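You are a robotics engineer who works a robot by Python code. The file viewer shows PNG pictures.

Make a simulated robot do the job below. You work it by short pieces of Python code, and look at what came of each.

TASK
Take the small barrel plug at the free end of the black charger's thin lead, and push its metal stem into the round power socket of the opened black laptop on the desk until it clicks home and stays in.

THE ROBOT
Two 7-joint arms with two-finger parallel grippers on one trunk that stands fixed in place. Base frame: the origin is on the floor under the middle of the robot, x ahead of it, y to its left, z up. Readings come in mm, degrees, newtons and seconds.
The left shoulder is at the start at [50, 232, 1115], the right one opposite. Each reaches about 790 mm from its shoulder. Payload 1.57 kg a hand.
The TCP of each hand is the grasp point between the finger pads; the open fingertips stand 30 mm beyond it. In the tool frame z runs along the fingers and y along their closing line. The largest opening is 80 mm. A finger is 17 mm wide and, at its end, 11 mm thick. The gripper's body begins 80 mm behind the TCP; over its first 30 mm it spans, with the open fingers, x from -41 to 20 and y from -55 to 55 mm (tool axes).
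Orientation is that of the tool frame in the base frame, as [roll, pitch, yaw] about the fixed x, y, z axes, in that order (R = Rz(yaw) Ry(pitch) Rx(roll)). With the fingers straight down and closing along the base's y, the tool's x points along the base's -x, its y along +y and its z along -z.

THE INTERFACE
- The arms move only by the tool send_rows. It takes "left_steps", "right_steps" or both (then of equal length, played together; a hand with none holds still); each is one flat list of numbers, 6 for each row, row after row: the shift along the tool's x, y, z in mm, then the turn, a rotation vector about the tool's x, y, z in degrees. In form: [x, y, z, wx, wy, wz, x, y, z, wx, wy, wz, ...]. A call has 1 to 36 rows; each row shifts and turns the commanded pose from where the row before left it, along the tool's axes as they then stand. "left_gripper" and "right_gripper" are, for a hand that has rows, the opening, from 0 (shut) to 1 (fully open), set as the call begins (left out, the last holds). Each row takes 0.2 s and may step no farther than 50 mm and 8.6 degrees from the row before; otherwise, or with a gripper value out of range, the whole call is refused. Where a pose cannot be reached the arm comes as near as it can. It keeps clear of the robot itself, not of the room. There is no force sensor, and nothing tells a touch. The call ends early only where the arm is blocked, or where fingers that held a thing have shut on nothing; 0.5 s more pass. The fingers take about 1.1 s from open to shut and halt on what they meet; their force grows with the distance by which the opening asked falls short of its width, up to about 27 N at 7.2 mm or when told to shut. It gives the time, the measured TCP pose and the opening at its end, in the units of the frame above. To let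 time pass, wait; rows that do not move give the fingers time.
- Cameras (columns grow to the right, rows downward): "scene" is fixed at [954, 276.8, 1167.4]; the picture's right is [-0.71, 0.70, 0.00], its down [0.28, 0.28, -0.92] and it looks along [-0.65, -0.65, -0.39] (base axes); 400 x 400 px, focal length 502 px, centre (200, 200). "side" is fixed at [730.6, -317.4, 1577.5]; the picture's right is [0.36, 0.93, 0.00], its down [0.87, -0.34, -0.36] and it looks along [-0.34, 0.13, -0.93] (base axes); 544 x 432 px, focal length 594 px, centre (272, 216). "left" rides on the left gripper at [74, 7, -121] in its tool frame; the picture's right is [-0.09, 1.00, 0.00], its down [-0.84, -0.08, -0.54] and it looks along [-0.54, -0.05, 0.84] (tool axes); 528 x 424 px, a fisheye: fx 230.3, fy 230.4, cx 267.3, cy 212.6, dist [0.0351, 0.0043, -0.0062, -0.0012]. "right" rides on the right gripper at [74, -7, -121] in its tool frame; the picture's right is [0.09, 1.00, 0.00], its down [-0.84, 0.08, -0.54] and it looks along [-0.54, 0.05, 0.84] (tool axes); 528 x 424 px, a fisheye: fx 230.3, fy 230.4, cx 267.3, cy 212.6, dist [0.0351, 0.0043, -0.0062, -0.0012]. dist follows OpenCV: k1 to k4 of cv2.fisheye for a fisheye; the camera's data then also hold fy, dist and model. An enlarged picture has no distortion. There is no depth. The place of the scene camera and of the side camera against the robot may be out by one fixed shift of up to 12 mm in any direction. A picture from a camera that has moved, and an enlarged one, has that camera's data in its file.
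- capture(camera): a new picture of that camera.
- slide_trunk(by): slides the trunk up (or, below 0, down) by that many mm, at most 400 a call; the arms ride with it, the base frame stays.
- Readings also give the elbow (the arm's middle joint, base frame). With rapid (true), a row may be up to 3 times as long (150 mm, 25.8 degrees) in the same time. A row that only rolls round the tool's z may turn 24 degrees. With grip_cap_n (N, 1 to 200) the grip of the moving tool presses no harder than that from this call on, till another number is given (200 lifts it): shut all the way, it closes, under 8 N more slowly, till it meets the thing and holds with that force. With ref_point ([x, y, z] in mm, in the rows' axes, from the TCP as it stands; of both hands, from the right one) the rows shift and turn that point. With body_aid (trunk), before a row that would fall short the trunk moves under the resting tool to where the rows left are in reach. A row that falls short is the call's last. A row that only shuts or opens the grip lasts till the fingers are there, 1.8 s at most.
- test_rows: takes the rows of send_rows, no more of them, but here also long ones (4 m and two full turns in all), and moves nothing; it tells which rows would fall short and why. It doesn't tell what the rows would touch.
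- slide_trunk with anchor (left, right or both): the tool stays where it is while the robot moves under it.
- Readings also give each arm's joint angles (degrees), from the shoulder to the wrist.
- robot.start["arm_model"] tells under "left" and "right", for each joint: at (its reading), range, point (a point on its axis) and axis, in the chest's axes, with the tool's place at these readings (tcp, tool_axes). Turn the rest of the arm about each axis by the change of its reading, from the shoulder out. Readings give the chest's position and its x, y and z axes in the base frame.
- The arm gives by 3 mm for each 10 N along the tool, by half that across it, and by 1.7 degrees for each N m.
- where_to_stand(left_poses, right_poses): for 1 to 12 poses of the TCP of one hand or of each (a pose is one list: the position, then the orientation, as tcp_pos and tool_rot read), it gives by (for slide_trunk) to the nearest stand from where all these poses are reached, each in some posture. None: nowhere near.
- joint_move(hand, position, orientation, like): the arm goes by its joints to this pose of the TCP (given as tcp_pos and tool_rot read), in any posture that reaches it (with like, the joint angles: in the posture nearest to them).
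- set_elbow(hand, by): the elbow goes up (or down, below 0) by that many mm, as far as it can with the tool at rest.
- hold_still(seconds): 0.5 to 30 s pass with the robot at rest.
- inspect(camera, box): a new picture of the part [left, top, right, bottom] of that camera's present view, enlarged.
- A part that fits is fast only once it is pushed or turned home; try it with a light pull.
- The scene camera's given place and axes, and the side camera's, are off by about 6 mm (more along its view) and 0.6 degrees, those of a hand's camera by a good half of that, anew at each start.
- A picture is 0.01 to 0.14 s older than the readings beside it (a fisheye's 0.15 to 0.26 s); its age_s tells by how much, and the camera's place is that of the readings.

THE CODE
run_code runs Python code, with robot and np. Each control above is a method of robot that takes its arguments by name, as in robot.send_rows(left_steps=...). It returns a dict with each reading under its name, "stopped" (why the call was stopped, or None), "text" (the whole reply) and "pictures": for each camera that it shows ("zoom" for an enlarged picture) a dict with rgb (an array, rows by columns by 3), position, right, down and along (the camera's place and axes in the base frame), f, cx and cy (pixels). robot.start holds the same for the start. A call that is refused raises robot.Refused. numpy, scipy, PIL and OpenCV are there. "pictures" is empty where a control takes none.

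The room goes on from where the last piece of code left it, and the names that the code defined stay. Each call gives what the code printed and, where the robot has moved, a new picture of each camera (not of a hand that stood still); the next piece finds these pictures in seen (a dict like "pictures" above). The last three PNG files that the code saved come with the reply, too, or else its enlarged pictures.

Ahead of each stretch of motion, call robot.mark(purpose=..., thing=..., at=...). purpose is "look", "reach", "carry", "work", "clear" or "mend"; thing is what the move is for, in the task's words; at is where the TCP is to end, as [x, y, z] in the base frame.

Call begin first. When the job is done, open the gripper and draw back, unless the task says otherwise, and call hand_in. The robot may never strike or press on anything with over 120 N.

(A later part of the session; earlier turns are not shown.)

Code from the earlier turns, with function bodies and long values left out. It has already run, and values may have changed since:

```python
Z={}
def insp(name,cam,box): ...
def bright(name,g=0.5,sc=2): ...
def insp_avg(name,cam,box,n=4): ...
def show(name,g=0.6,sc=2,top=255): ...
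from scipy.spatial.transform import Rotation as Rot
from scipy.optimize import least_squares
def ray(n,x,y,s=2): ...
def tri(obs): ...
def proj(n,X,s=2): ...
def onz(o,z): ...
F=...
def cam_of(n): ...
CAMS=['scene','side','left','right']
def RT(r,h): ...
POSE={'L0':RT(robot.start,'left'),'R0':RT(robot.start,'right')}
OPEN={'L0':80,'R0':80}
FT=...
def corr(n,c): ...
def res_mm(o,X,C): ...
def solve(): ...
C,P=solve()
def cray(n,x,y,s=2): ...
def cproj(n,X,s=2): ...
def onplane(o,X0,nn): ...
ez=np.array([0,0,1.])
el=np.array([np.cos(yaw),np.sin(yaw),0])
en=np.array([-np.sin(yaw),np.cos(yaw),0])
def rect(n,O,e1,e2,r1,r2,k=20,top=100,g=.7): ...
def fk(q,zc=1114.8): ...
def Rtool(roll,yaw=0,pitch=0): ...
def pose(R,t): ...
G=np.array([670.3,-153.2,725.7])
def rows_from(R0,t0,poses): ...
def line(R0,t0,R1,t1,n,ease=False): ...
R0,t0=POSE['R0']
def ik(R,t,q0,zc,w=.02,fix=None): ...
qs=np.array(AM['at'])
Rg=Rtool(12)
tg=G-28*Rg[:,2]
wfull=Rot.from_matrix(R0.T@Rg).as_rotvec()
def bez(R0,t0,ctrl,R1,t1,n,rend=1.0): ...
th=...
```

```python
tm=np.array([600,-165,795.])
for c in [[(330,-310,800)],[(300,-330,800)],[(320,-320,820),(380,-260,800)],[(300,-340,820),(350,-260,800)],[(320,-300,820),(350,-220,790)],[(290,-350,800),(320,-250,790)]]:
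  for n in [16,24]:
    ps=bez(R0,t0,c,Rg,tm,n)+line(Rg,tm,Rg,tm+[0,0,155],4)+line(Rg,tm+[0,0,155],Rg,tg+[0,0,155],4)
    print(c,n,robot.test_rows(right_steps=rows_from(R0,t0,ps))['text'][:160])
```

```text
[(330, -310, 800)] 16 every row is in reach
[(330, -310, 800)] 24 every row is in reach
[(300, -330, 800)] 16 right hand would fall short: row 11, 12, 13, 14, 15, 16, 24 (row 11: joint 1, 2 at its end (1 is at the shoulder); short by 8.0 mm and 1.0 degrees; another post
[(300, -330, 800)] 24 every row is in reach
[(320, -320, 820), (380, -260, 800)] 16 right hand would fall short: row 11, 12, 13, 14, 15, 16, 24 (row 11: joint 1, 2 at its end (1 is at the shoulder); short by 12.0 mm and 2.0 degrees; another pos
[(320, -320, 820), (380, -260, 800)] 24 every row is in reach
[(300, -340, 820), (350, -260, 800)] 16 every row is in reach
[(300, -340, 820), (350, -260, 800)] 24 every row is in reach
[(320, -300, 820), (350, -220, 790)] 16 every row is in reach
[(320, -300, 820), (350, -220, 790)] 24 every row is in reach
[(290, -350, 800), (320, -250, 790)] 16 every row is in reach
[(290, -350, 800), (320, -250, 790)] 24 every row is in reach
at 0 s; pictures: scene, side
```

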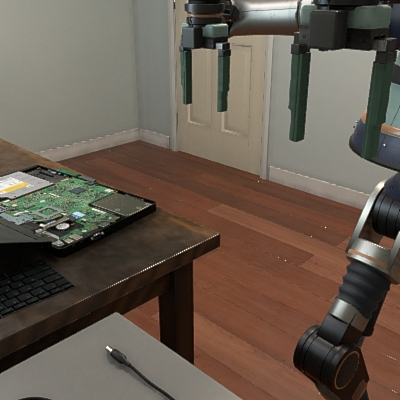

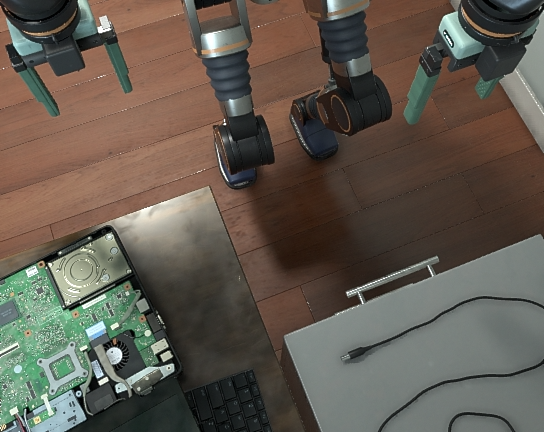

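```python
tm=np.array([622,-158,792.])
for c in [[(300,-340,820),(350,-260,800)],[(320,-300,820),(350,-220,790)],[(290,-350,800),(320,-250,790)],[(305,-320,790),(340,-220,790)],[(320,-300,780),(360,-200,790)]]:
  out=[]
  for n in [15,16,18,20,22,24,28]:
    ps=bez(R0,t0,c,Rg,tm,n)+line(Rg,tm,Rg,tm+[0,0,155],4)+line(Rg,tm+[0,0,155],Rg,tg+[0,0,155],4)
    out.append(robot.test_rows(right_steps=rows_from(R0,t0,ps))['text'].startswith('every'))
  print(c,out);print(np.array([p[1] for p in bez(R0,t0,c,Rg,tm,22)])[4:18:2].round().tolist())
```

```text
[(300, -340, 820), (350, -260, 800)] [True, True, True, True, True, True, True]
[[305.0, -343.0, 889.0], [327.0, -318.0, 853.0], [359.0, -290.0, 828.0], [399.0, -263.0, 813.0], [441.0, -239.0, 805.0], [485.0, -216.0, 799.0], [530.0, -195.0, 796.0]]
[(320, -300, 820), (350, -220, 790)] [True, True, True, True, True, True, True]
[[309.0, -328.0, 897.0], [328.0, -300.0, 860.0], [355.0, -270.0, 832.0], [392.0, -242.0, 813.0], [434.0, -219.0, 802.0], [479.0, -200.0, 796.0], [526.0, -184.0, 793.0]]
[(290, -350, 800), (320, -250, 790)] [True, True, True, True, True, True, True]
[[296.0, -348.0, 882.0], [314.0, -321.0, 842.0], [345.0, -289.0, 816.0], [385.0, -260.0, 803.0], [430.0, -234.0, 796.0], [476.0, -211.0, 793.0], [524.0, -192.0, 792.0]]
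[(305, -320, 790), (340, -220, 790)] [True, True, True, True, True, True, True]
[[302.0, -337.0, 887.0], [318.0, -309.0, 848.0], [346.0, -278.0, 819.0], [384.0, -247.0, 803.0], [428.0, -222.0, 796.0], [475.0, -201.0, 793.0], [523.0, -184.0, 792.0]]
[(320, -300, 780), (360, -200, 790)] [False, False, False, True, True, True, True]
[[307.0, -332.0, 891.0], [324.0, -304.0, 852.0], [349.0, -272.0, 822.0], [385.0, -241.0, 804.0], [428.0, -215.0, 795.0], [474.0, -195.0, 792.0], [523.0, -179.0, 791.0]]
at 0 s; pictures: scene, side
```

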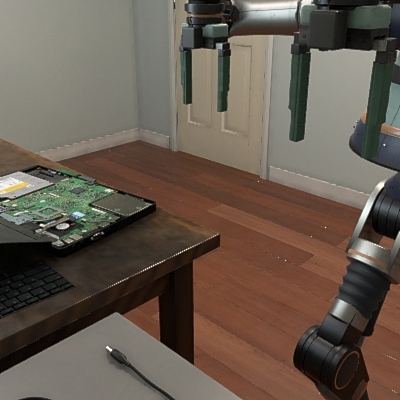

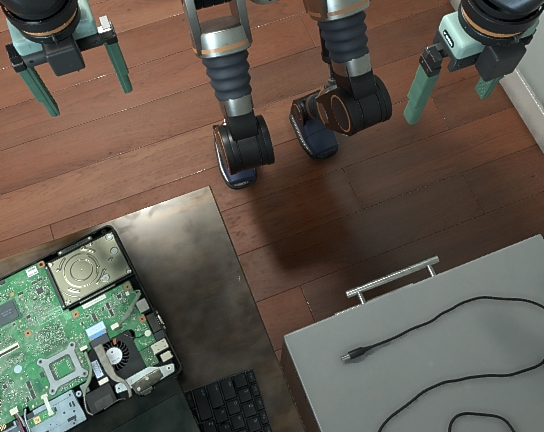

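```python
robot.mark(purpose='reach',thing='barrel plug',at=[float(v) for v in tg])
ps=bez(R0,t0,[(320,-300,820),(350,-220,790)],Rg,tm,20)
r=robot.send_rows(right_steps=rows_from(R0,t0,ps),right_gripper=18/80)
print(r['text']);last=r
CMD=(Rg,tm)
```

```text
clock: 5.2
left_tcp_pos: [474.3, 4.5, 1026.2]
left_tool_rot: [180.0, 0.0, -180.0]
left_opening: 80.0
left_joint angles: [93.2, 5.0, -70.0, 70.4, 86.2, -110.2, 65.4]
left_elbow: [344.2, 240.9, 1136.8]
right_tcp_pos: [622.4, -159.5, 791.3]
right_tool_rot: [168.1, 0.3, 90.0]
right_opening: 18.5
right_joint angles: [60.6, 8.5, -43.8, 47.4, -143.7, 84.8, -66.1]
right_elbow: [312.4, -263.5, 984.8]
right joints allow a turn about the tool's z of: [240.0, -110.0]
trunk travel left (down, up): [-284.0, 159.0]
chest position: [-0.1, 1.3, 1115.1]
chest axes: [[1.0, 0.0, 0.0], [0.0, 1.0, 0.0], [0.0, 0.0, 1.0]]
at 5 s; pictures: scene, right, side
```

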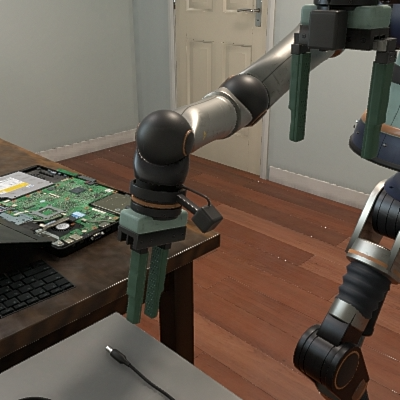

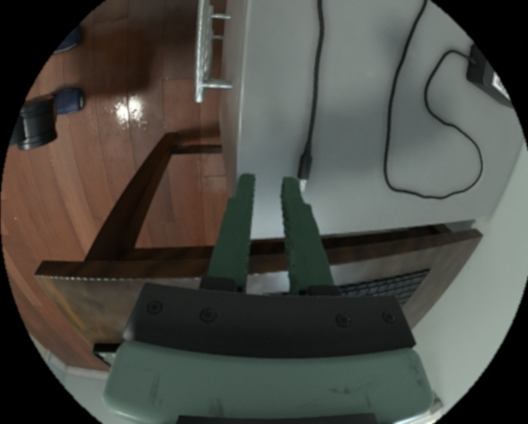

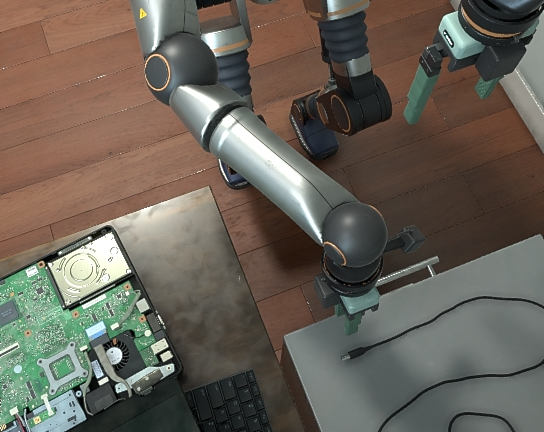

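```python
r=robot.slide_trunk(by=-155,anchor='right');print(r['text']);last=r
POSE['R1']=RT(r,'right');OPEN['R1']=r['right_opening']
insp_avg('sc_1','scene',[95,290,175,370],2);show('sc_1',0.7,2.5,200)
insp_avg('sd_1','side',[330,310,390,370],2);show('sd_1',0.7,2,200)
insp_avg('r_1','right',[230,125,325,220],4);show('r_1',0.7,2,200)
```

```text
clock: 8.0
left_tcp_pos: [474.4, 4.5, 870.9]
left_tool_rot: [180.0, 0.0, -180.0]
left_opening: 80.0
left_joint angles: [93.2, 4.9, -69.7, 70.3, 86.0, -110.4, 65.3]
left_elbow: [345.5, 240.3, 982.2]
right_tcp_pos: [622.1, -158.8, 793.5]
right_tool_rot: [168.1, 0.2, 90.1]
right_opening: 18.5
right_joint angles: [74.4, 9.7, -41.3, 53.8, -138.7, 103.2, -64.2]
right_elbow: [334.6, -268.6, 895.4]
trunk travel left (down, up): [-129.0, 314.0]
chest position: [-0.4, 0.7, 960.9]
chest axes: [[1.0, 0.0, 0.0001], [0.0, 1.0, 0.0], [-0.0001, 0.0, 1.0]]
sc_1 (400, 400, 3) 2510.5 525.0 -450.0 std 0.42294166666666666
sd_1 (432, 544, 3) 4272.9 -361.6 -676.8 std 0.42307354075889614
r_1 (528, 528, 3) 1204.9 205.9 488.3 std 2.988797108797817
at 8 s; pictures: scene, left, side, sc_1.png, sd_1.png, r_1.png
```

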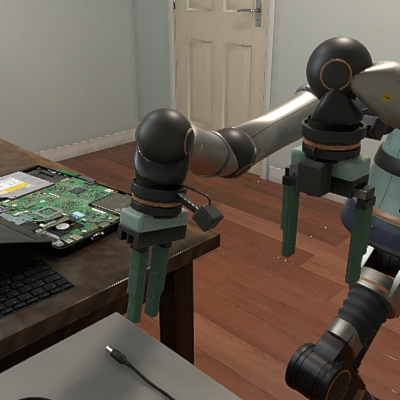

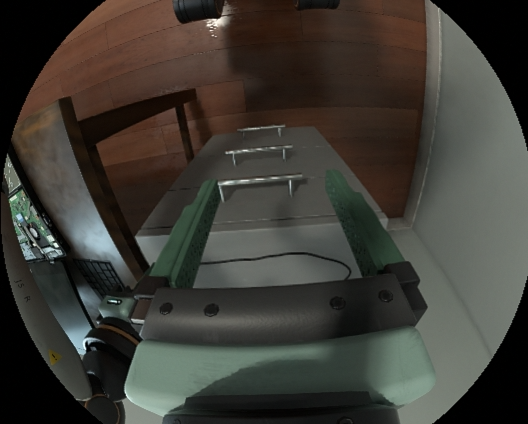

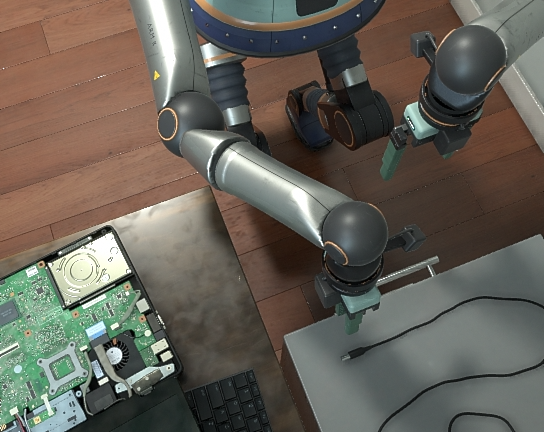

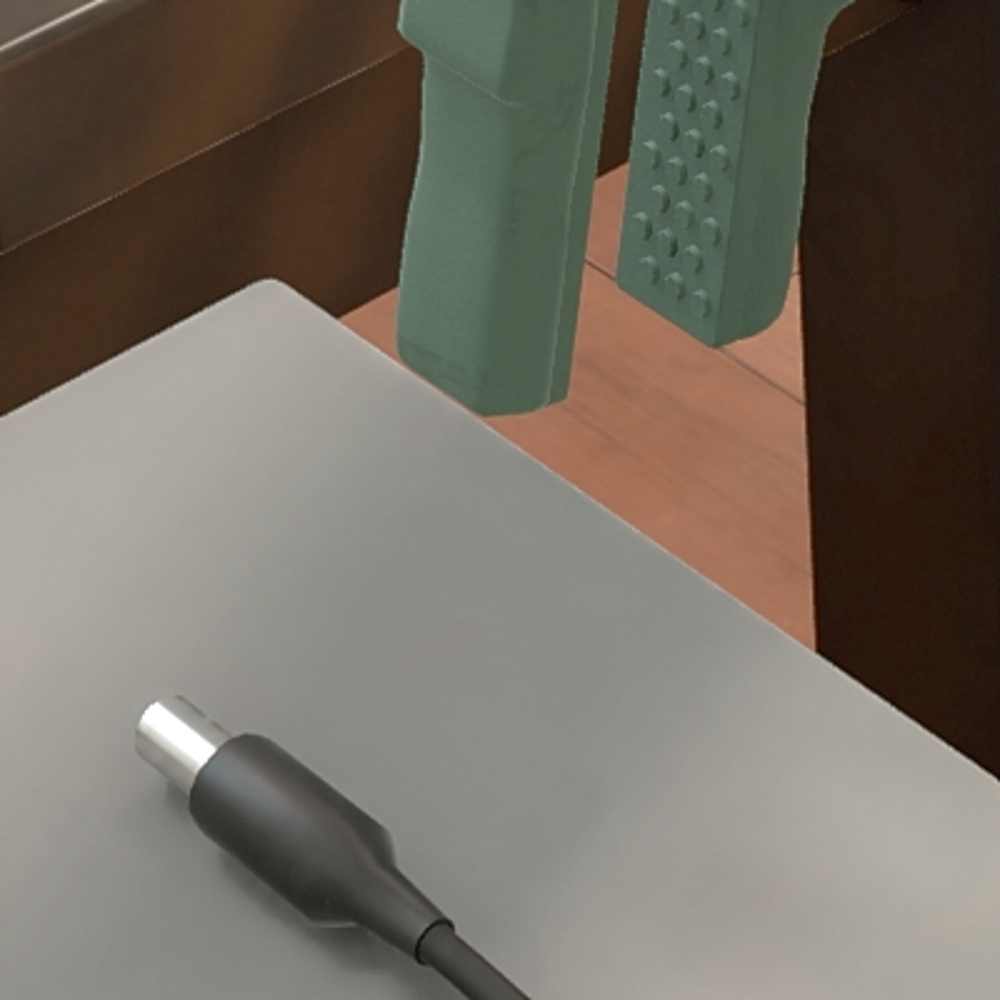

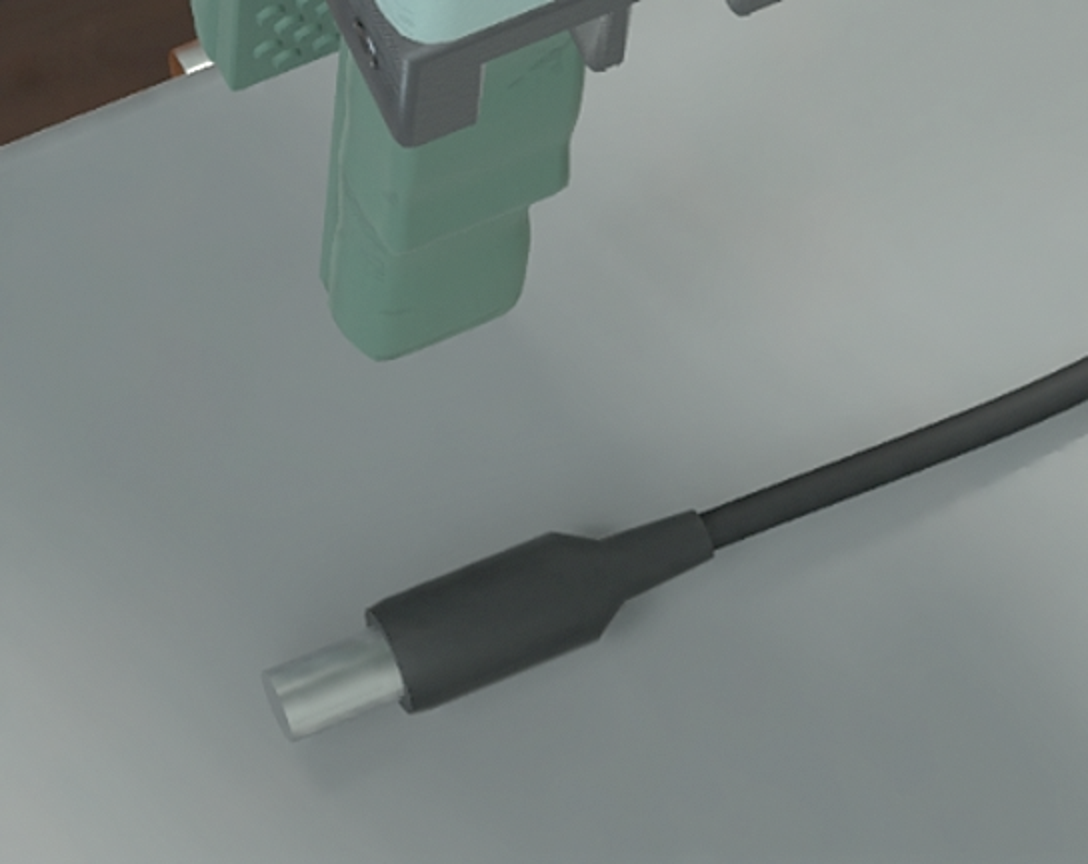

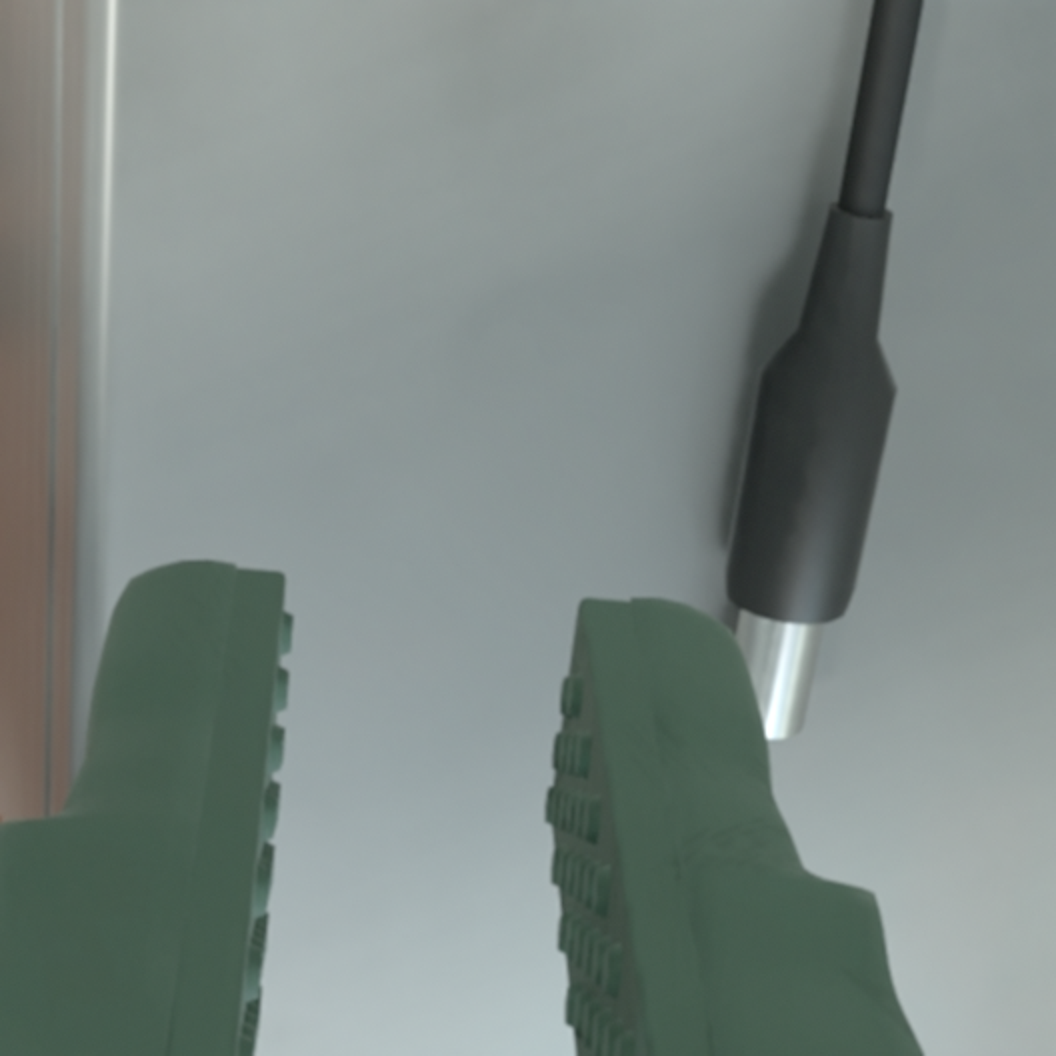

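```python
new=[('R1',1,-1,('sc_1',716,349,2.5)),('R1',-1,-1,('sc_1',615,285,2.5)),('R1',1,1,('sc_1',566,400,2.5)),
('R1',-1,-1,('sd_1',233,91,2)),('R1',-1,1,('sd_1',319,276,2)),('R1',1,-1,('r_1',285,572,2)),('R1',1,1,('r_1',581,598,2))]
for ps,sx,sy,o in new:
    R,t=POSE[ps];X=t+R@[sx*8.23,sy*(OPEN[ps]/2+.89),30.1];print(o[0],res_mm(o,X,C)*np.linalg.norm(X-Z[o[0]]['position'])/Z[o[0]]['f'])
def ctri(obs):
    A=np.zeros((3,3));b=np.zeros(3);rs=[cray(*o) for o in obs]
    for o,d in rs:
        M=np.eye(3)-np.outer(d,d);A+=M;b+=M@o
    X=np.linalg.solve(A,b)
    return X,np.array([np.linalg.norm(np.cross(X-o,d)) for o,d in rs])
print(ctri([('r_1',861,208),('sd_1',704,533),('sc_1',435,942,2.5)]))
print(ctri([('r_1',829,381),('sd_1',575,585)]))
X,e=ctri([('sc_1',615,285,2.5),('sd_1',233,91,2)]);R,t=POSE['R1'];print(R.T@(X-t),e)
print('cam in tool',R.T@(Z['r_1']['position']-t),POSE['R0'][0].T@(Z['r_s']['position']-POSE['R0'][1]))
# outer edge of the fingertips
for o in [('sd_1',380,361),('sd_1',513,307),('sc_1',483,417,2.5),('sc_1',399,357,2.5),('r_1',128,583)]:
    print(R.T@(onplane(o,t+R@[0,0,30.1],R[:,2])-t))
for roll in [10.5,11,11.5,12]:
    Rx=Rtool(roll);tx=G-28*Rx[:,2]
    ps=bez(R,t,[tx+[0,0,35]],Rx,tx,9)
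    print(roll,robot.test_rows(right_steps=rows_from(R,t,ps))['text'][:200])
```

```text
sc_1 [-1.11 -0.44]
sc_1 [-1.   -0.67]
sc_1 [-0.97 -0.44]
sd_1 [-1.17  0.75]
sd_1 [-0.91  0.63]
r_1 [0.81 2.7 ]
r_1 [0.92 2.65]
(array([ 670.18, -133.1 ,  725.11]), array([0.87, 0.23, 0.7 ]))
(array([ 670.25, -147.08,  724.06]), array([0.07, 0.07]))
[ -6.86 -10.38  30.22] [0.08 0.08]
cam in tool [  75.65   -7.5  -120.91] [  73.8   -6.2 -121.6]
[-5.39 19.83 30.1 ]
[ 8.49 19.79 30.1 ]
[ 7.58 19.35 30.1 ]
[-6.53 19.17 30.1 ]
[  9.26 -21.56  30.1 ]
10.5 every row is in reach
11 every row is in reach
11.5 every row is in reach
12 every row is in reach
at 8 s; pictures: scene, side
```

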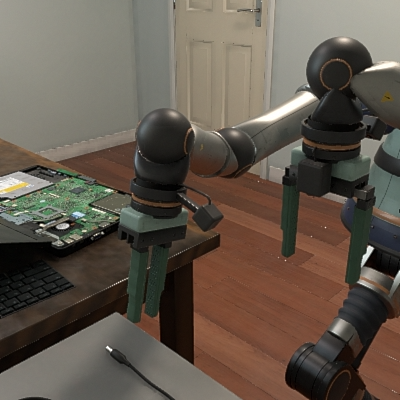

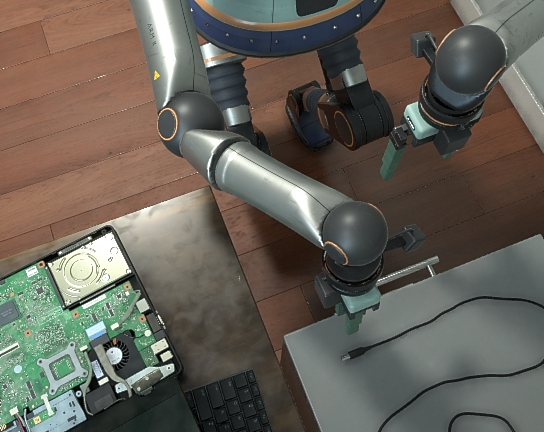

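```python
def orth(B):
    U,_,Vt=np.linalg.svd(B);return U@Vt
def given(n):
    p=Z[n];return orth(np.array([p['right'],p['down'],p['along']]).T),np.array(p['position'],float)
def app(T,c): return T[0]@Rot.from_rotvec(np.radians(c[3:])).as_matrix(),T[1]+T[0]@c[:3]
def mul(A,B): return A[0]@B[0],A[1]+A[0]@B[1]
def inv(A): return A[0].T,-A[0].T@A[1]
def dlt(A,B): return np.r_[A[0].T@(B[1]-A[1]),np.degrees(Rot.from_matrix(A[0].T@B[0]).as_rotvec())]
NOM={'scene':given('scene0'),'side':given('side0'),
 'left':(POSE['L0'][0].T@given('left0')[0],np.array([74.3,7,-121.])),'right':(POSE['R0'][0].T@given('right0')[0],np.array([74.3,-7,-121.]))}
STOP={n:('L0' if n[0]=='l' else 'R0') for n in Z if cam_of(n) in('left','right')};STOP['r_1']='R1'
REF={'L0':'left0','R0':'right0','R1':'r_1'}
FT+=new
F['tip']=[('sd_1',279,706),('r_p',278,508)]
F['tail']=[('r_1',861,208),('sd_1',704,533),('sc_1',435,942,2.5),('r_p',593,530)]
F['shoulder']=[('r_1',829,381),('sd_1',575,585),('r_p',498,521)]
LOOSE={'cab','desk','scr','hl','hr'}
def pr(T,n,X):
    p=Z[n];v=(np.array(X)-T[1])@T[0]
    return np.stack([v[...,0]/v[...,2]*p['f']+p['cx'],v[...,1]/v[...,2]*p['f']+p['cy']],-1)
def solve2(verbose=True):
    global CAM,HE,TP,P,FG
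    keys=list(F);st=list(POSE)
    X0=np.concatenate([P[k] if k in P else tri(F[k])[0] for k in keys]);b=27+6*len(st)
    x0=np.r_[np.zeros(24),8.3,.9,30,np.zeros(6*len(st)),X0]
    def unpack(x):
        HE={c:app(NOM[c],x[6*i:6*i+6]) for i,c in enumerate(CAMS)}
        TP={s:app(POSE[s],x[27+6*i:33+6*i]) for i,s in enumerate(st)}
        CAM={'scene':HE['scene'],'side':HE['side']}
        for s in st: CAM[s]=mul(TP[s],HE['left' if s[0]=='L' else 'right'])
        return CAM,HE,TP
    def e(CAM,o,X): return pr(CAM[STOP.get(o[0],cam_of(o[0]))],o[0],X)-np.array(o[1:3])/(o[3] if len(o)>3 else 2)
    GV={s:given(REF[s]) for s in st}
    def f(x):
        CAM,HE,TP=unpack(x);hx,dy,hz=x[24:27];r=[]
        for i,c in enumerate(CAMS): r.append(x[6*i:6*i+6]/(np.array([7,7,9,.45,.45,.45]) if i<2 else np.array([2.2,2.2,3,.25,.25,.25])))
        r.append([(hx-8.5)/.5,(dy-.8)/.5,(hz-30)/.3])
        for i,s in enumerate(st):
            sg=np.array([.6,.6,.6,.08,.08,.08]);r.append(x[27+6*i:33+6*i]/sg)
            r.append(dlt(mul(TP[s],NOM['left' if s[0]=='L' else 'right']),GV[s])/sg)
        for ps,sx,sy,o in FT:
            R,t=TP[ps];r.append(e(CAM,o,t+R@[sx*hx,sy*(OPEN[ps]/2+dy),hz])/.8)
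        for i,k in enumerate(keys):
            for o in F[k]: r.append(e(CAM,o,x[b+3*i:b+3+3*i])/(1.2 if k in LOOSE else .4))
        return np.concatenate(r)
    s=least_squares(f,x0,loss='soft_l1',x_scale='jac');x=s.x
    CAM,HE,TP=unpack(x);FG=x[24:27];P={k:x[b+3*i:b+3+3*i] for i,k in enumerate(keys)}
    sd=np.sqrt(np.diag(np.linalg.inv(s.jac.T@s.jac)))
    for i,c in enumerate(CAMS):print(c,x[6*i:6*i+6],sd[6*i:6*i+6])
    print('fing',FG)
    for i,c in enumerate(st):print(c,np.array(pose(*TP[c])),x[27+6*i:33+6*i])
    print([(ps,o[0],round(float(np.linalg.norm(e(CAM,o,TP[ps][1]+TP[ps][0]@[sx*FG[0],sy*(OPEN[ps]/2+FG[1]),FG[2]]))),1)) for ps,sx,sy,o in FT])
    for i,k in enumerate(keys):print(k,P[k],np.array([np.linalg.norm(e(CAM,o,P[k])) for o in F[k]]))
def camT(n): return CAM[STOP.get(n,cam_of(n))]
def cray(n,x,y,s=2):
    B,t=camT(n);p=Z[n];d=B@np.array([(x/s-p['cx'])/p['f'],(y/s-p['cy'])/p['f'],1]);return t,d/np.linalg.norm(d)
def cproj(n,X,s=2): return pr(camT(n),n,X)*s
solve2()
```

```text
scene [-2.41  4.21 -4.8  -0.13  0.4   0.5 ] [1.01 0.93 1.1  0.07 0.07 0.08]
side [ 5.22 -0.49 -5.87 -0.48  0.2   0.17] [1.3  1.65 1.03 0.12 0.09 0.06]
left [-3.64  1.62 -5.21 -0.37 -0.07 -0.1 ] [0.3  0.41 0.58 0.11 0.08 0.08]
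right [-0.66  0.63  0.36  0.1   0.03  0.01] [0.26 0.35 0.43 0.1  0.08 0.08]
fing [ 8.23  0.84 30.02]
L0 [ 474.2     3.95 1025.61  179.98    0.02 -179.95] [ 0.1  -0.55  0.59 -0.02 -0.02 -0.05]
R0 [ 287.51 -375.02  981.4  -179.99    0.    179.98] [-0.31  0.38 -0.4   0.01 -0.    0.02]
R1 [ 621.63 -158.16  793.43  168.05    0.1    90.08] [ 0.64 -0.48 -0.03 -0.05  0.1   0.04]
[('R0', 'sc_rf', 0.1), ('R0', 'sc_rf', 0.3), ('R0', 'sc_rf', 0.3), ('R0', 'sd_rf', 0.7), ('R0', 'sd_rf', 0.4), ('R0', 'r_lap', 0.3), ('R0', 'r_lap', 0.2), ('R0', 'r_f', 0.6), ('R0', 'r_f', 1.3), ('L0', 'sc_lf1', 0.4), ('L0', 'sc_lf1', 0.1), ('L0', 'sc_lf2', 0.5), ('L0', 'sd_lf', 0.2), ('L0', 'sd_lf', 0.4), ('L0', 'sd_lf', 0.6), ('L0', 'l_p', 1.0), ('L0', 'l_p', 0.4), ('L0', 'l_p', 0.5), ('L0', 'l_p', 0.1), ('R1', 'sc_1', 0.5), ('R1', 'sc_1', 0.3), ('R1', 'sc_1', 0.5), ('R1', 'sd_1', 0.6), ('R1', 'sd_1', 1.1), ('R1', 'r_1', 0.5), ('R1', 'r_1', 0.3)]
pad [ 523.04 -420.72  766.41] [0.19 0.46 0.08 0.12]
hinge [ 600.16 -406.32  771.24] [0.15 0.46 0.37 0.59]
nut1 [ 544.08 -394.83  761.92] [0.17 0.45]
nut2 [ 520.36 -398.14  762.03] [0.36 0.38]
u1 [ 564.84 -413.3   769.72] [0.31 0.12 0.08 0.13]
u2 [ 563.48 -403.41  769.72] [0.25 0.13 0.06 0.34]
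u3 [ 570.38 -402.44  769.79] [0.22 0.19 0.14 0.1 ]
u4 [ 571.81 -412.32  769.8 ] [0.15 0.2  0.33 0.12]
tip [ 670.1  -180.16  725.44] [0.31 1.74]
tail [ 670.14 -134.1   725.84] [0.23 0.41 0.4  0.59]
h1 [ 391.41 -429.72  767.86] [0.22 0.49 0.05 0.21]
h2 [ 414.56 -429.14  767.96] [0.47 0.1  0.58 0.21]
h3 [ 448.59 -451.36  768.02] [0.43 0.21 0.14 0.2 ]
pad2 [ 471.76 -427.08  766.32] [0.37 0.55 0.03 0.05]
pad3 [ 395.48 -531.73  767.17] [0.59 0.42 0.08 0.41]
pad4 [ 483.15 -504.78  766.3 ] [0.15 0.17 0.28]
pad5 [ 484.43 -572.17  766.55] [0.19 0.09 0.27]
cpu [ 565.56 -513.32  768.67] [1.14 0.66 0.14]
hb [ 600.81 -475.77  770.08] [0.3 0.2 0.2 0.2]
hl [ 569.76 -114.26  622.63] [0.91 0.46]
hr [570.19  53.38 622.21] [0.31 0.16]
cab [ 610.11 -243.09  719.3 ] [0.5  0.1  0.46]
desk [ 359.07 -267.35  747.81] [1.09 0.66 0.78 0.78]
scr [ 513.25 -274.95  750.28] [0.29 0.48 0.33]
shoulder [ 670.08 -148.29  726.15] [0.42 0.23 2.1 ]
at 8 s; pictures: none, as the robot has not moved
```

```python
G=np.array([670.1,-153.7,725.8])
Rg=Rtool(11.5);tg=G-27.7*Rg[:,2]
robot.mark(purpose='reach',thing='barrel plug',at=[float(v) for v in tg])
cur=(CMD[0],np.array([621.8,-158.1,793.2]))
t1=tg+[0,0,5]
ps=bez(*cur,[tg+[0,0,38]],Rg,t1,8)
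r=robot.send_rows(right_steps=rows_from(*cur,ps));print(r['text']);last=r;CMD=(Rg,t1);print(t1)
POSE['R2']=RT(r,'right');OPEN['R2']=r['right_opening'];STOP['r_2']='R2';REF['R2']='r_2'
insp_avg('sc_2','scene',[92,325,142,375],2);show('sc_2',0.7,2.5,200)
insp_avg('r_2','right',[235,150,300,215],4);show('r_2',0.7,2,200)
```

```text
clock: 10.0
left_tcp_pos: [474.6, 4.5, 870.4]
left_tool_rot: [180.0, 0.0, -180.0]
left_opening: 80.0
left_joint angles: [93.2, 4.9, -69.7, 70.4, 86.0, -110.4, 65.4]
left_elbow: [343.7, 240.4, 981.7]
right_tcp_pos: [663.7, -154.4, 757.3]
right_tool_rot: [168.5, 0.0, 90.0]
right_opening: 18.5
right_joint angles: [83.3, -0.4, -47.0, 20.6, -136.0, 86.3, -74.8]
right_elbow: [341.8, -214.2, 936.6]
right joints allow a turn about the tool's z of: [250.0, -100.0]
trunk travel left (down, up): [-129.0, 314.0]
chest position: [-0.3, 0.7, 960.5]
chest axes: [[1.0, 0.0, 0.0], [0.0, 1.0, 0.0001], [0.0, -0.0001, 1.0]]
[ 664.58 -153.7   757.94]
sc_2 (400, 400, 3) 4016.7 864.0 -1000.0 std 0.4219645833333333
r_2 (528, 528, 3) 1817.6 262.4 508.4 std 2.943981503767313
at 10 s; pictures: scene, right, side, sc_2.png, r_2.png
```

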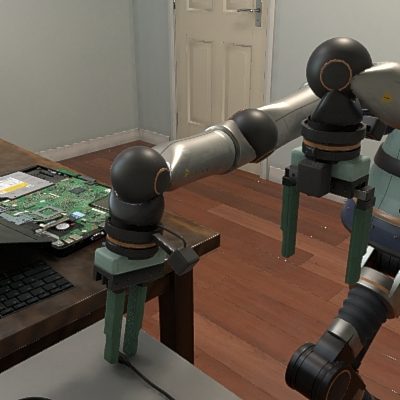

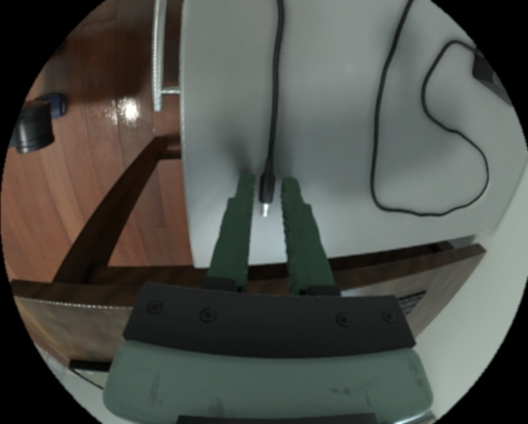

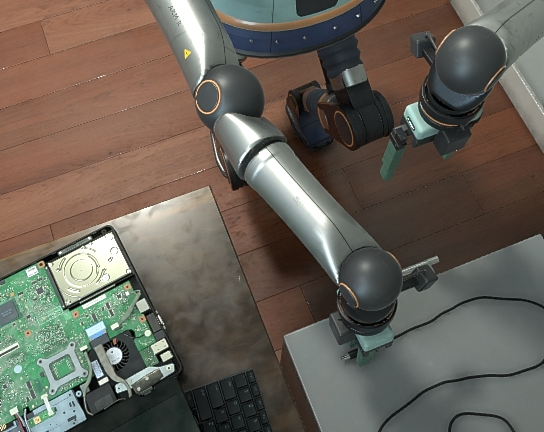

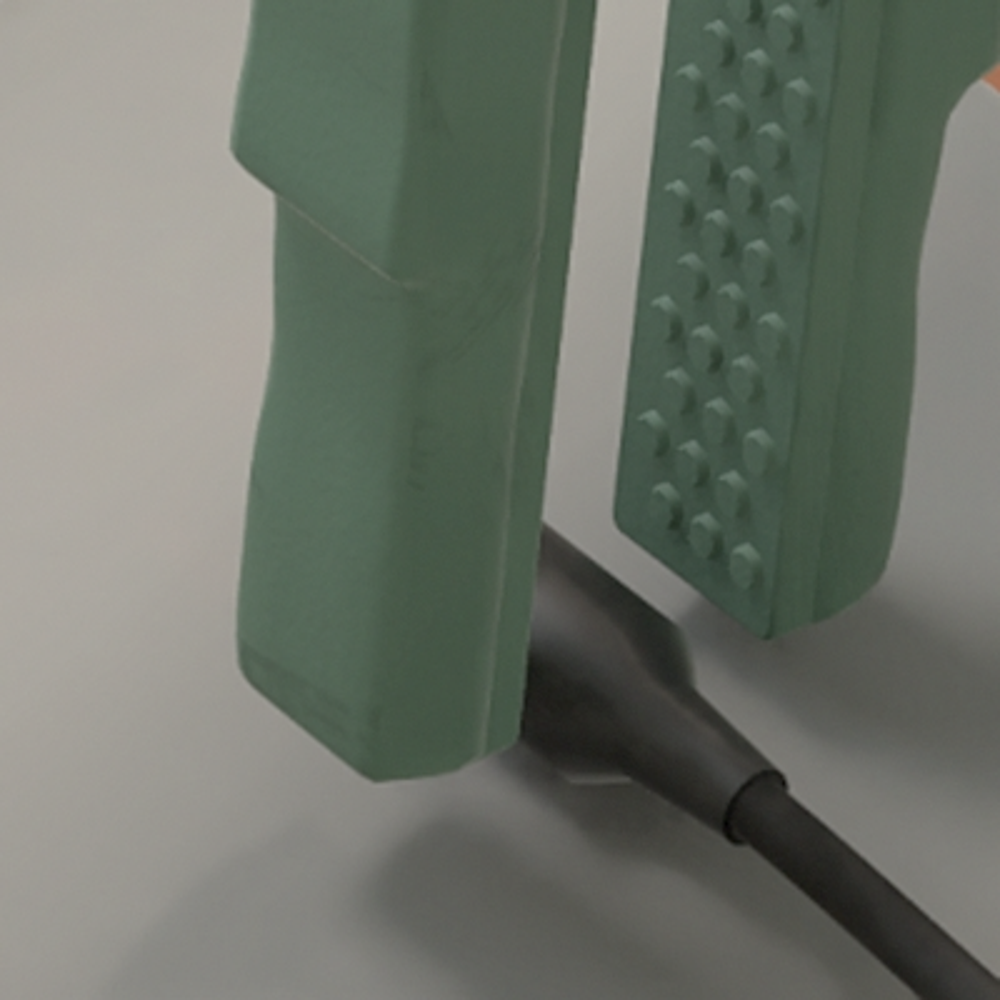

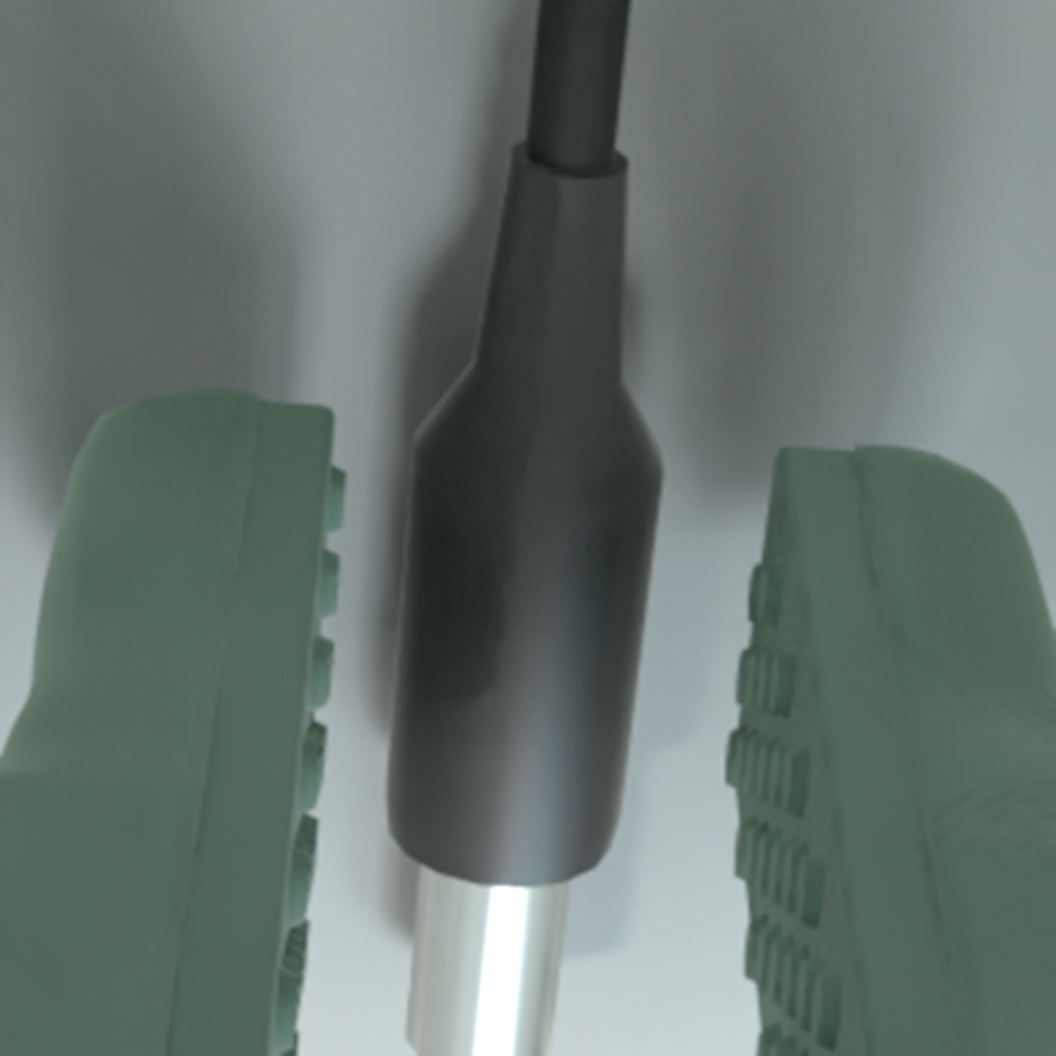

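```python
FT+=[('R2',1,-1,('sc_2',768,642,2.5)),('R2',-1,-1,('sc_2',611,525,2.5)),('R2',1,1,('sc_2',519,741,2.5)),('R2',1,-1,('r_2',334,407,2)),('R2',1,1,('r_2',779,446,2))]
F['tail']+=[('r_2',570,157),('sc_2',755,807,2.5)]
F['shoulder']=[('r_1',829,381),('sd_1',575,585),('r_2',538,449)]
solve2()
R,t=TP['R2']
for k in ['tip','shoulder','tail']:print(k,R.T@(P[k]-t))
```

```text
scene [-2.66  4.52 -4.42 -0.12  0.42  0.49] [0.97 0.85 0.89 0.06 0.07 0.07]
side [ 5.48 -0.6  -5.34 -0.48  0.17  0.19] [1.28 1.57 0.92 0.11 0.09 0.05]
left [-3.59  1.69 -5.02 -0.34 -0.09 -0.09] [0.3  0.4  0.57 0.1  0.08 0.08]
right [-0.53  0.8   0.42  0.14 -0.    0.  ] [0.23 0.33 0.42 0.09 0.07 0.07]
fing [ 8.2   0.79 30.02]
L0 [ 474.2     3.8  1025.45  179.99    0.02 -179.95] [ 0.1  -0.7   0.75 -0.01 -0.02 -0.05]
R0 [ 287.48 -374.96  981.37 -179.99   -0.    179.99] [-0.28  0.44 -0.37  0.01  0.    0.01]
R1 [ 621.36 -158.34  793.18  168.08    0.1    90.08] [ 0.46 -0.79  0.16 -0.02  0.1   0.04]
R2 [ 663.94 -154.17  757.22  168.42    0.02   90.02] [ 0.23  0.22  0.12 -0.08 -0.02 -0.03]
[('R0', 'sc_rf', 0.2), ('R0', 'sc_rf', 0.3), ('R0', 'sc_rf', 0.3), ('R0', 'sd_rf', 0.6), ('R0', 'sd_rf', 0.7), ('R0', 'r_lap', 0.1), ('R0', 'r_lap', 0.3), ('R0', 'r_f', 0.4), ('R0', 'r_f', 1.5), ('L0', 'sc_lf1', 0.6), ('L0', 'sc_lf1', 0.2), ('L0', 'sc_lf2', 0.7), ('L0', 'sd_lf', 0.2), ('L0', 'sd_lf', 0.4), ('L0', 'sd_lf', 0.5), ('L0', 'l_p', 0.9), ('L0', 'l_p', 0.4), ('L0', 'l_p', 0.5), ('L0', 'l_p', 0.1), ('R1', 'sc_1', 0.6), ('R1', 'sc_1', 0.2), ('R1', 'sc_1', 0.7), ('R1', 'sd_1', 0.6), ('R1', 'sd_1', 1.0), ('R1', 'r_1', 0.3), ('R1', 'r_1', 0.2), ('R2', 'sc_2', 1.3), ('R2', 'sc_2', 2.1), ('R2', 'sc_2', 2.6), ('R2', 'r_2', 0.8), ('R2', 'r_2', 0.4)]
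pad [ 522.83 -420.74  766.33] [0.2  0.47 0.07 0.12]
hinge [ 599.92 -406.35  771.11] [0.17 0.47 0.41 0.47]
nut1 [ 543.86 -394.86  761.83] [0.17 0.45]
nut2 [ 520.16 -398.16  761.95] [0.35 0.37]
u1 [ 564.61 -413.33  769.61] [0.28 0.14 0.08 0.17]
u2 [ 563.25 -403.44  769.61] [0.24 0.13 0.07 0.3 ]
u3 [ 570.15 -402.47  769.68] [0.21 0.2  0.14 0.17]
u4 [ 571.58 -412.34  769.69] [0.14 0.2  0.33 0.18]
tip [ 669.85 -180.27  725.06] [0.31 1.66]
tail [ 669.87 -134.34  725.55] [0.44 0.1  0.45 0.86 0.08 1.13]
h1 [ 391.26 -429.74  767.84] [0.22 0.49 0.08 0.16]
h2 [ 414.39 -429.12  767.93] [0.48 0.12 0.48 0.17]
h3 [ 448.4  -451.35  767.98] [0.41 0.23 0.06 0.15]
pad2 [ 471.57 -427.09  766.26] [0.37 0.54 0.05 0.02]
pad3 [ 395.34 -531.73  767.19] [0.64 0.46 0.14 0.32]
pad4 [ 482.94 -504.76  766.25] [0.15 0.17 0.27]
pad5 [ 484.2  -572.14  766.5 ] [0.21 0.09 0.29]
cpu [ 565.31 -513.3   768.63] [1.18 0.67 0.15]
hb [ 600.56 -475.76  769.97] [0.25 0.18 0.16 0.2 ]
hl [ 569.55 -114.47  622.4 ] [0.93 0.47]
hr [570.    53.11 621.92] [0.31 0.16]
cab [ 609.88 -243.21  719.15] [0.52 0.1  0.47]
desk [ 358.92 -267.43  747.73] [1.03 0.63 0.8  0.77]
scr [ 513.03 -275.04  750.15] [0.24 0.45 0.31]
shoulder [ 669.85 -148.26  725.32] [2.93 0.21 0.36]
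tip [-26.09  -0.68  32.71]
shoulder [ 5.92 -0.61 32.44]
tail [19.84 -0.54 32.21]
at 10 s; pictures: none, as the robot has not moved
```

```python
def go(rows,**kw):
    global CMD,last
    r=robot.send_rows(right_steps=[float(v) for row in rows for v in row],**kw)
    for row in rows: CMD=app(CMD,np.array(row,float))
    last=r;print('stopped',r['stopped'],'tcp',r['right_tcp_pos'],r['right_tool_rot'],'open',r['right_opening'],'cmd',np.array(pose(*CMD)),'q',r['right_joint angles'],'chest',r['chest position'])
    return r
def stop(name,ref):
    POSE[name]=RT(last,'right');OPEN[name]=last['right_opening'];STOP[ref]=name;REF[name]=ref
go([[0,-.4,3,0,0,0],[0,-.2,2,0,0,0]])
go([[0]*6],right_gripper=0)
stop('R3','r_3')
insp_avg('sc_3','scene',[92,325,142,375],2);show('sc_3',0.7,2.5,200)
insp_avg('r_3','right',[232,153,302,223],4);show('r_3',0.7,2,200)
```

```text
stopped None tcp [664.3, -153.7, 753.5] [168.5, 0.1, 90.0] open 18.5 cmd [ 664.99 -153.7   752.92  168.5     0.     90.  ] q [83.5, -1.1, -47.1, 18.8, -136.0, 85.4, -75.3] chest [-0.6, 0.8, 960.5]
stopped None tcp [664.7, -152.7, 753.3] [168.6, 0.1, 90.0] open 9.6 cmd [ 664.99 -153.7   752.92  168.5     0.     90.  ] q [83.4, -1.0, -47.2, 19.1, -136.0, 85.5, -75.2] chest [-0.5, 0.8, 960.5]
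sc_3 (400, 400, 3) 4016.7 864.0 -1000.0 std 0.42280104166666665
r_3 (528, 528, 3) 1690.3 266.1 450.2 std 4.731896931383394
at 11 s; pictures: scene, right, side, sc_3.png, r_3.png
```

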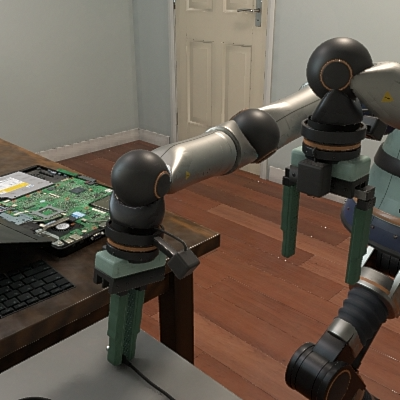

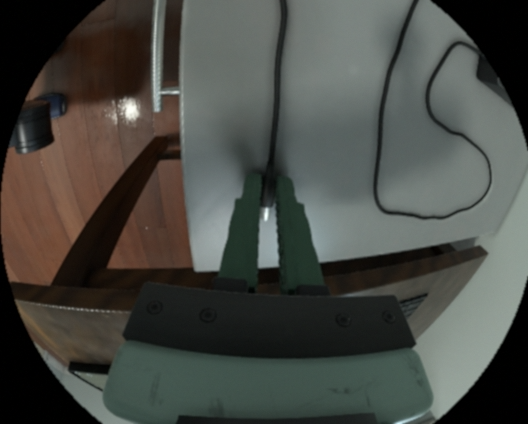

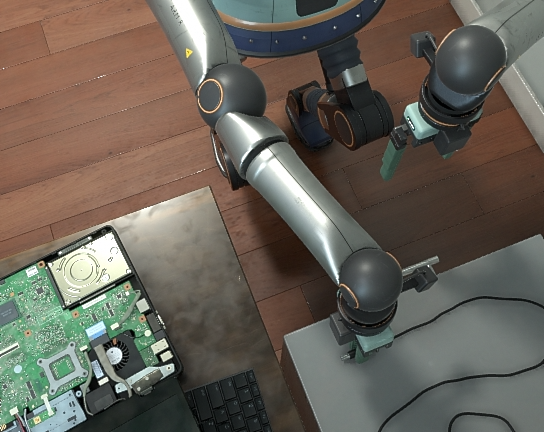

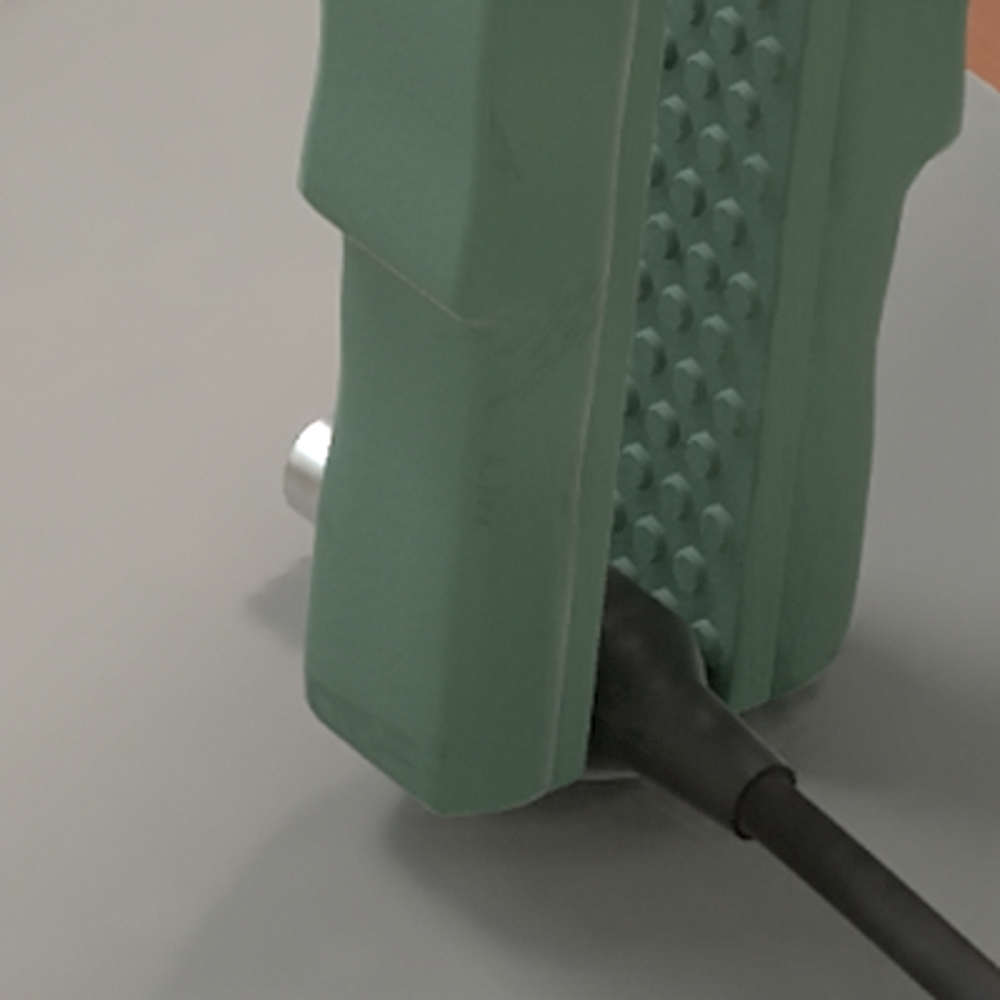

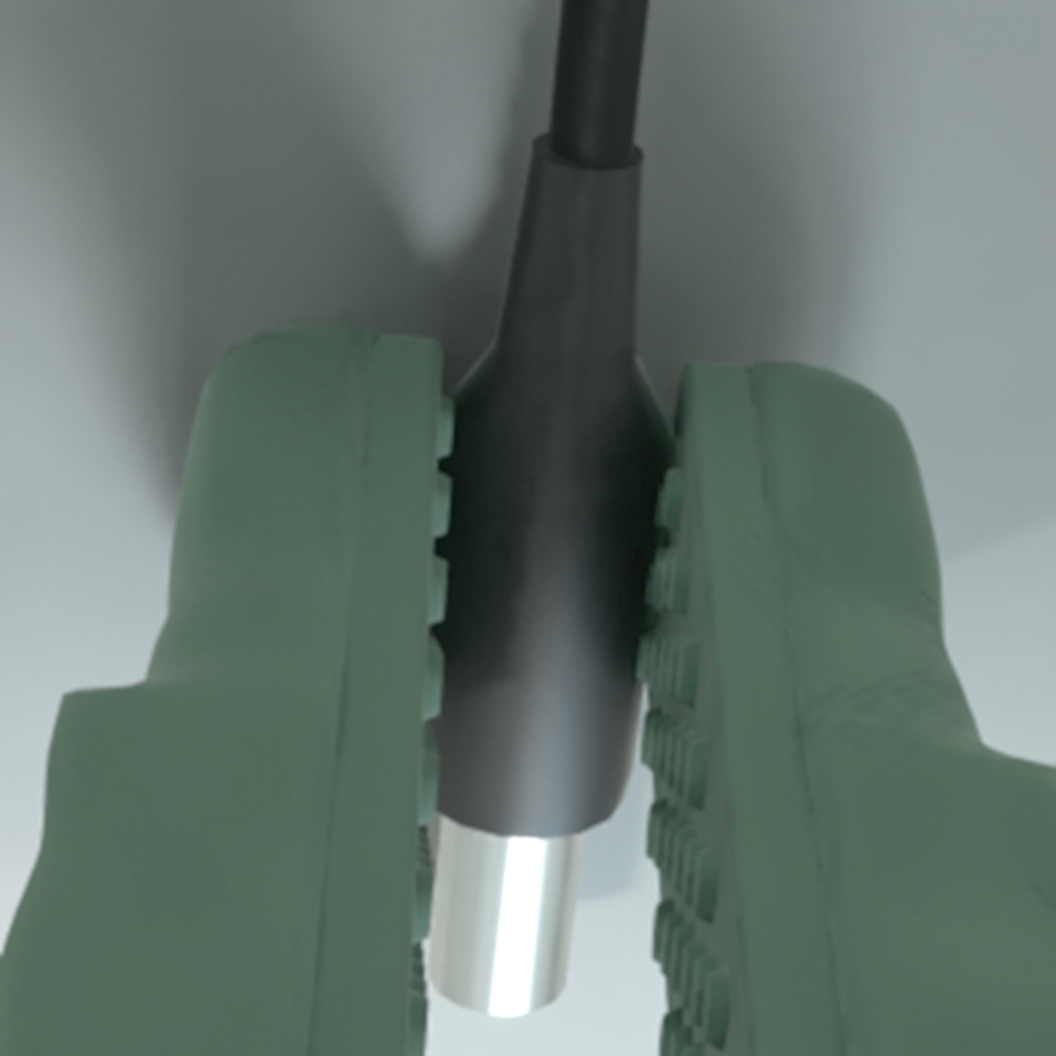

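```python
TIP=np.array([-26.4,0,28.0])
S=P['nut1']+7.7*el-2.4*en+.2*ez;print(S)
Ri=Rtool(20,8.05);ti=S+8*en-Ri@TIP;print(ti)
off=np.array([-.5,-.3,-.5])   # true minus commanded, seen so far
ps=bez(*CMD,[CMD[1]+[-8,0,70],ti+90*en+[0,0,35],ti+45*en],Ri,ti-off,16,.8)
print(np.array([t+R@TIP for R,t in ps]))
print(robot.test_rows(right_steps=rows_from(*CMD,ps+[(Ri,ti-25*en)]))['text'])
```

```text
[ 551.82 -396.17  762.03]
[ 537.53 -363.44  788.34]
[[ 669.6  -180.48  732.06]
 [ 665.21 -183.67  744.06]
 [ 654.72 -192.81  757.83]
 [ 642.34 -204.66  767.24]
 [ 629.45 -217.89  773.63]
 [ 616.6  -231.97  777.84]
 [ 604.05 -246.72  780.36]
 [ 592.   -262.05  781.44]
 [ 580.68 -277.97  781.22]
 [ 570.36 -294.51  779.78]
 [ 561.44 -311.74  777.17]
 [ 554.52 -329.73  773.47]
 [ 549.95 -348.62  768.89]
 [ 548.95 -368.14  764.5 ]
 [ 550.23 -381.33  762.73]
 [ 551.21 -387.94  762.53]]
every row is in reach
at 11 s; pictures: scene, side
```

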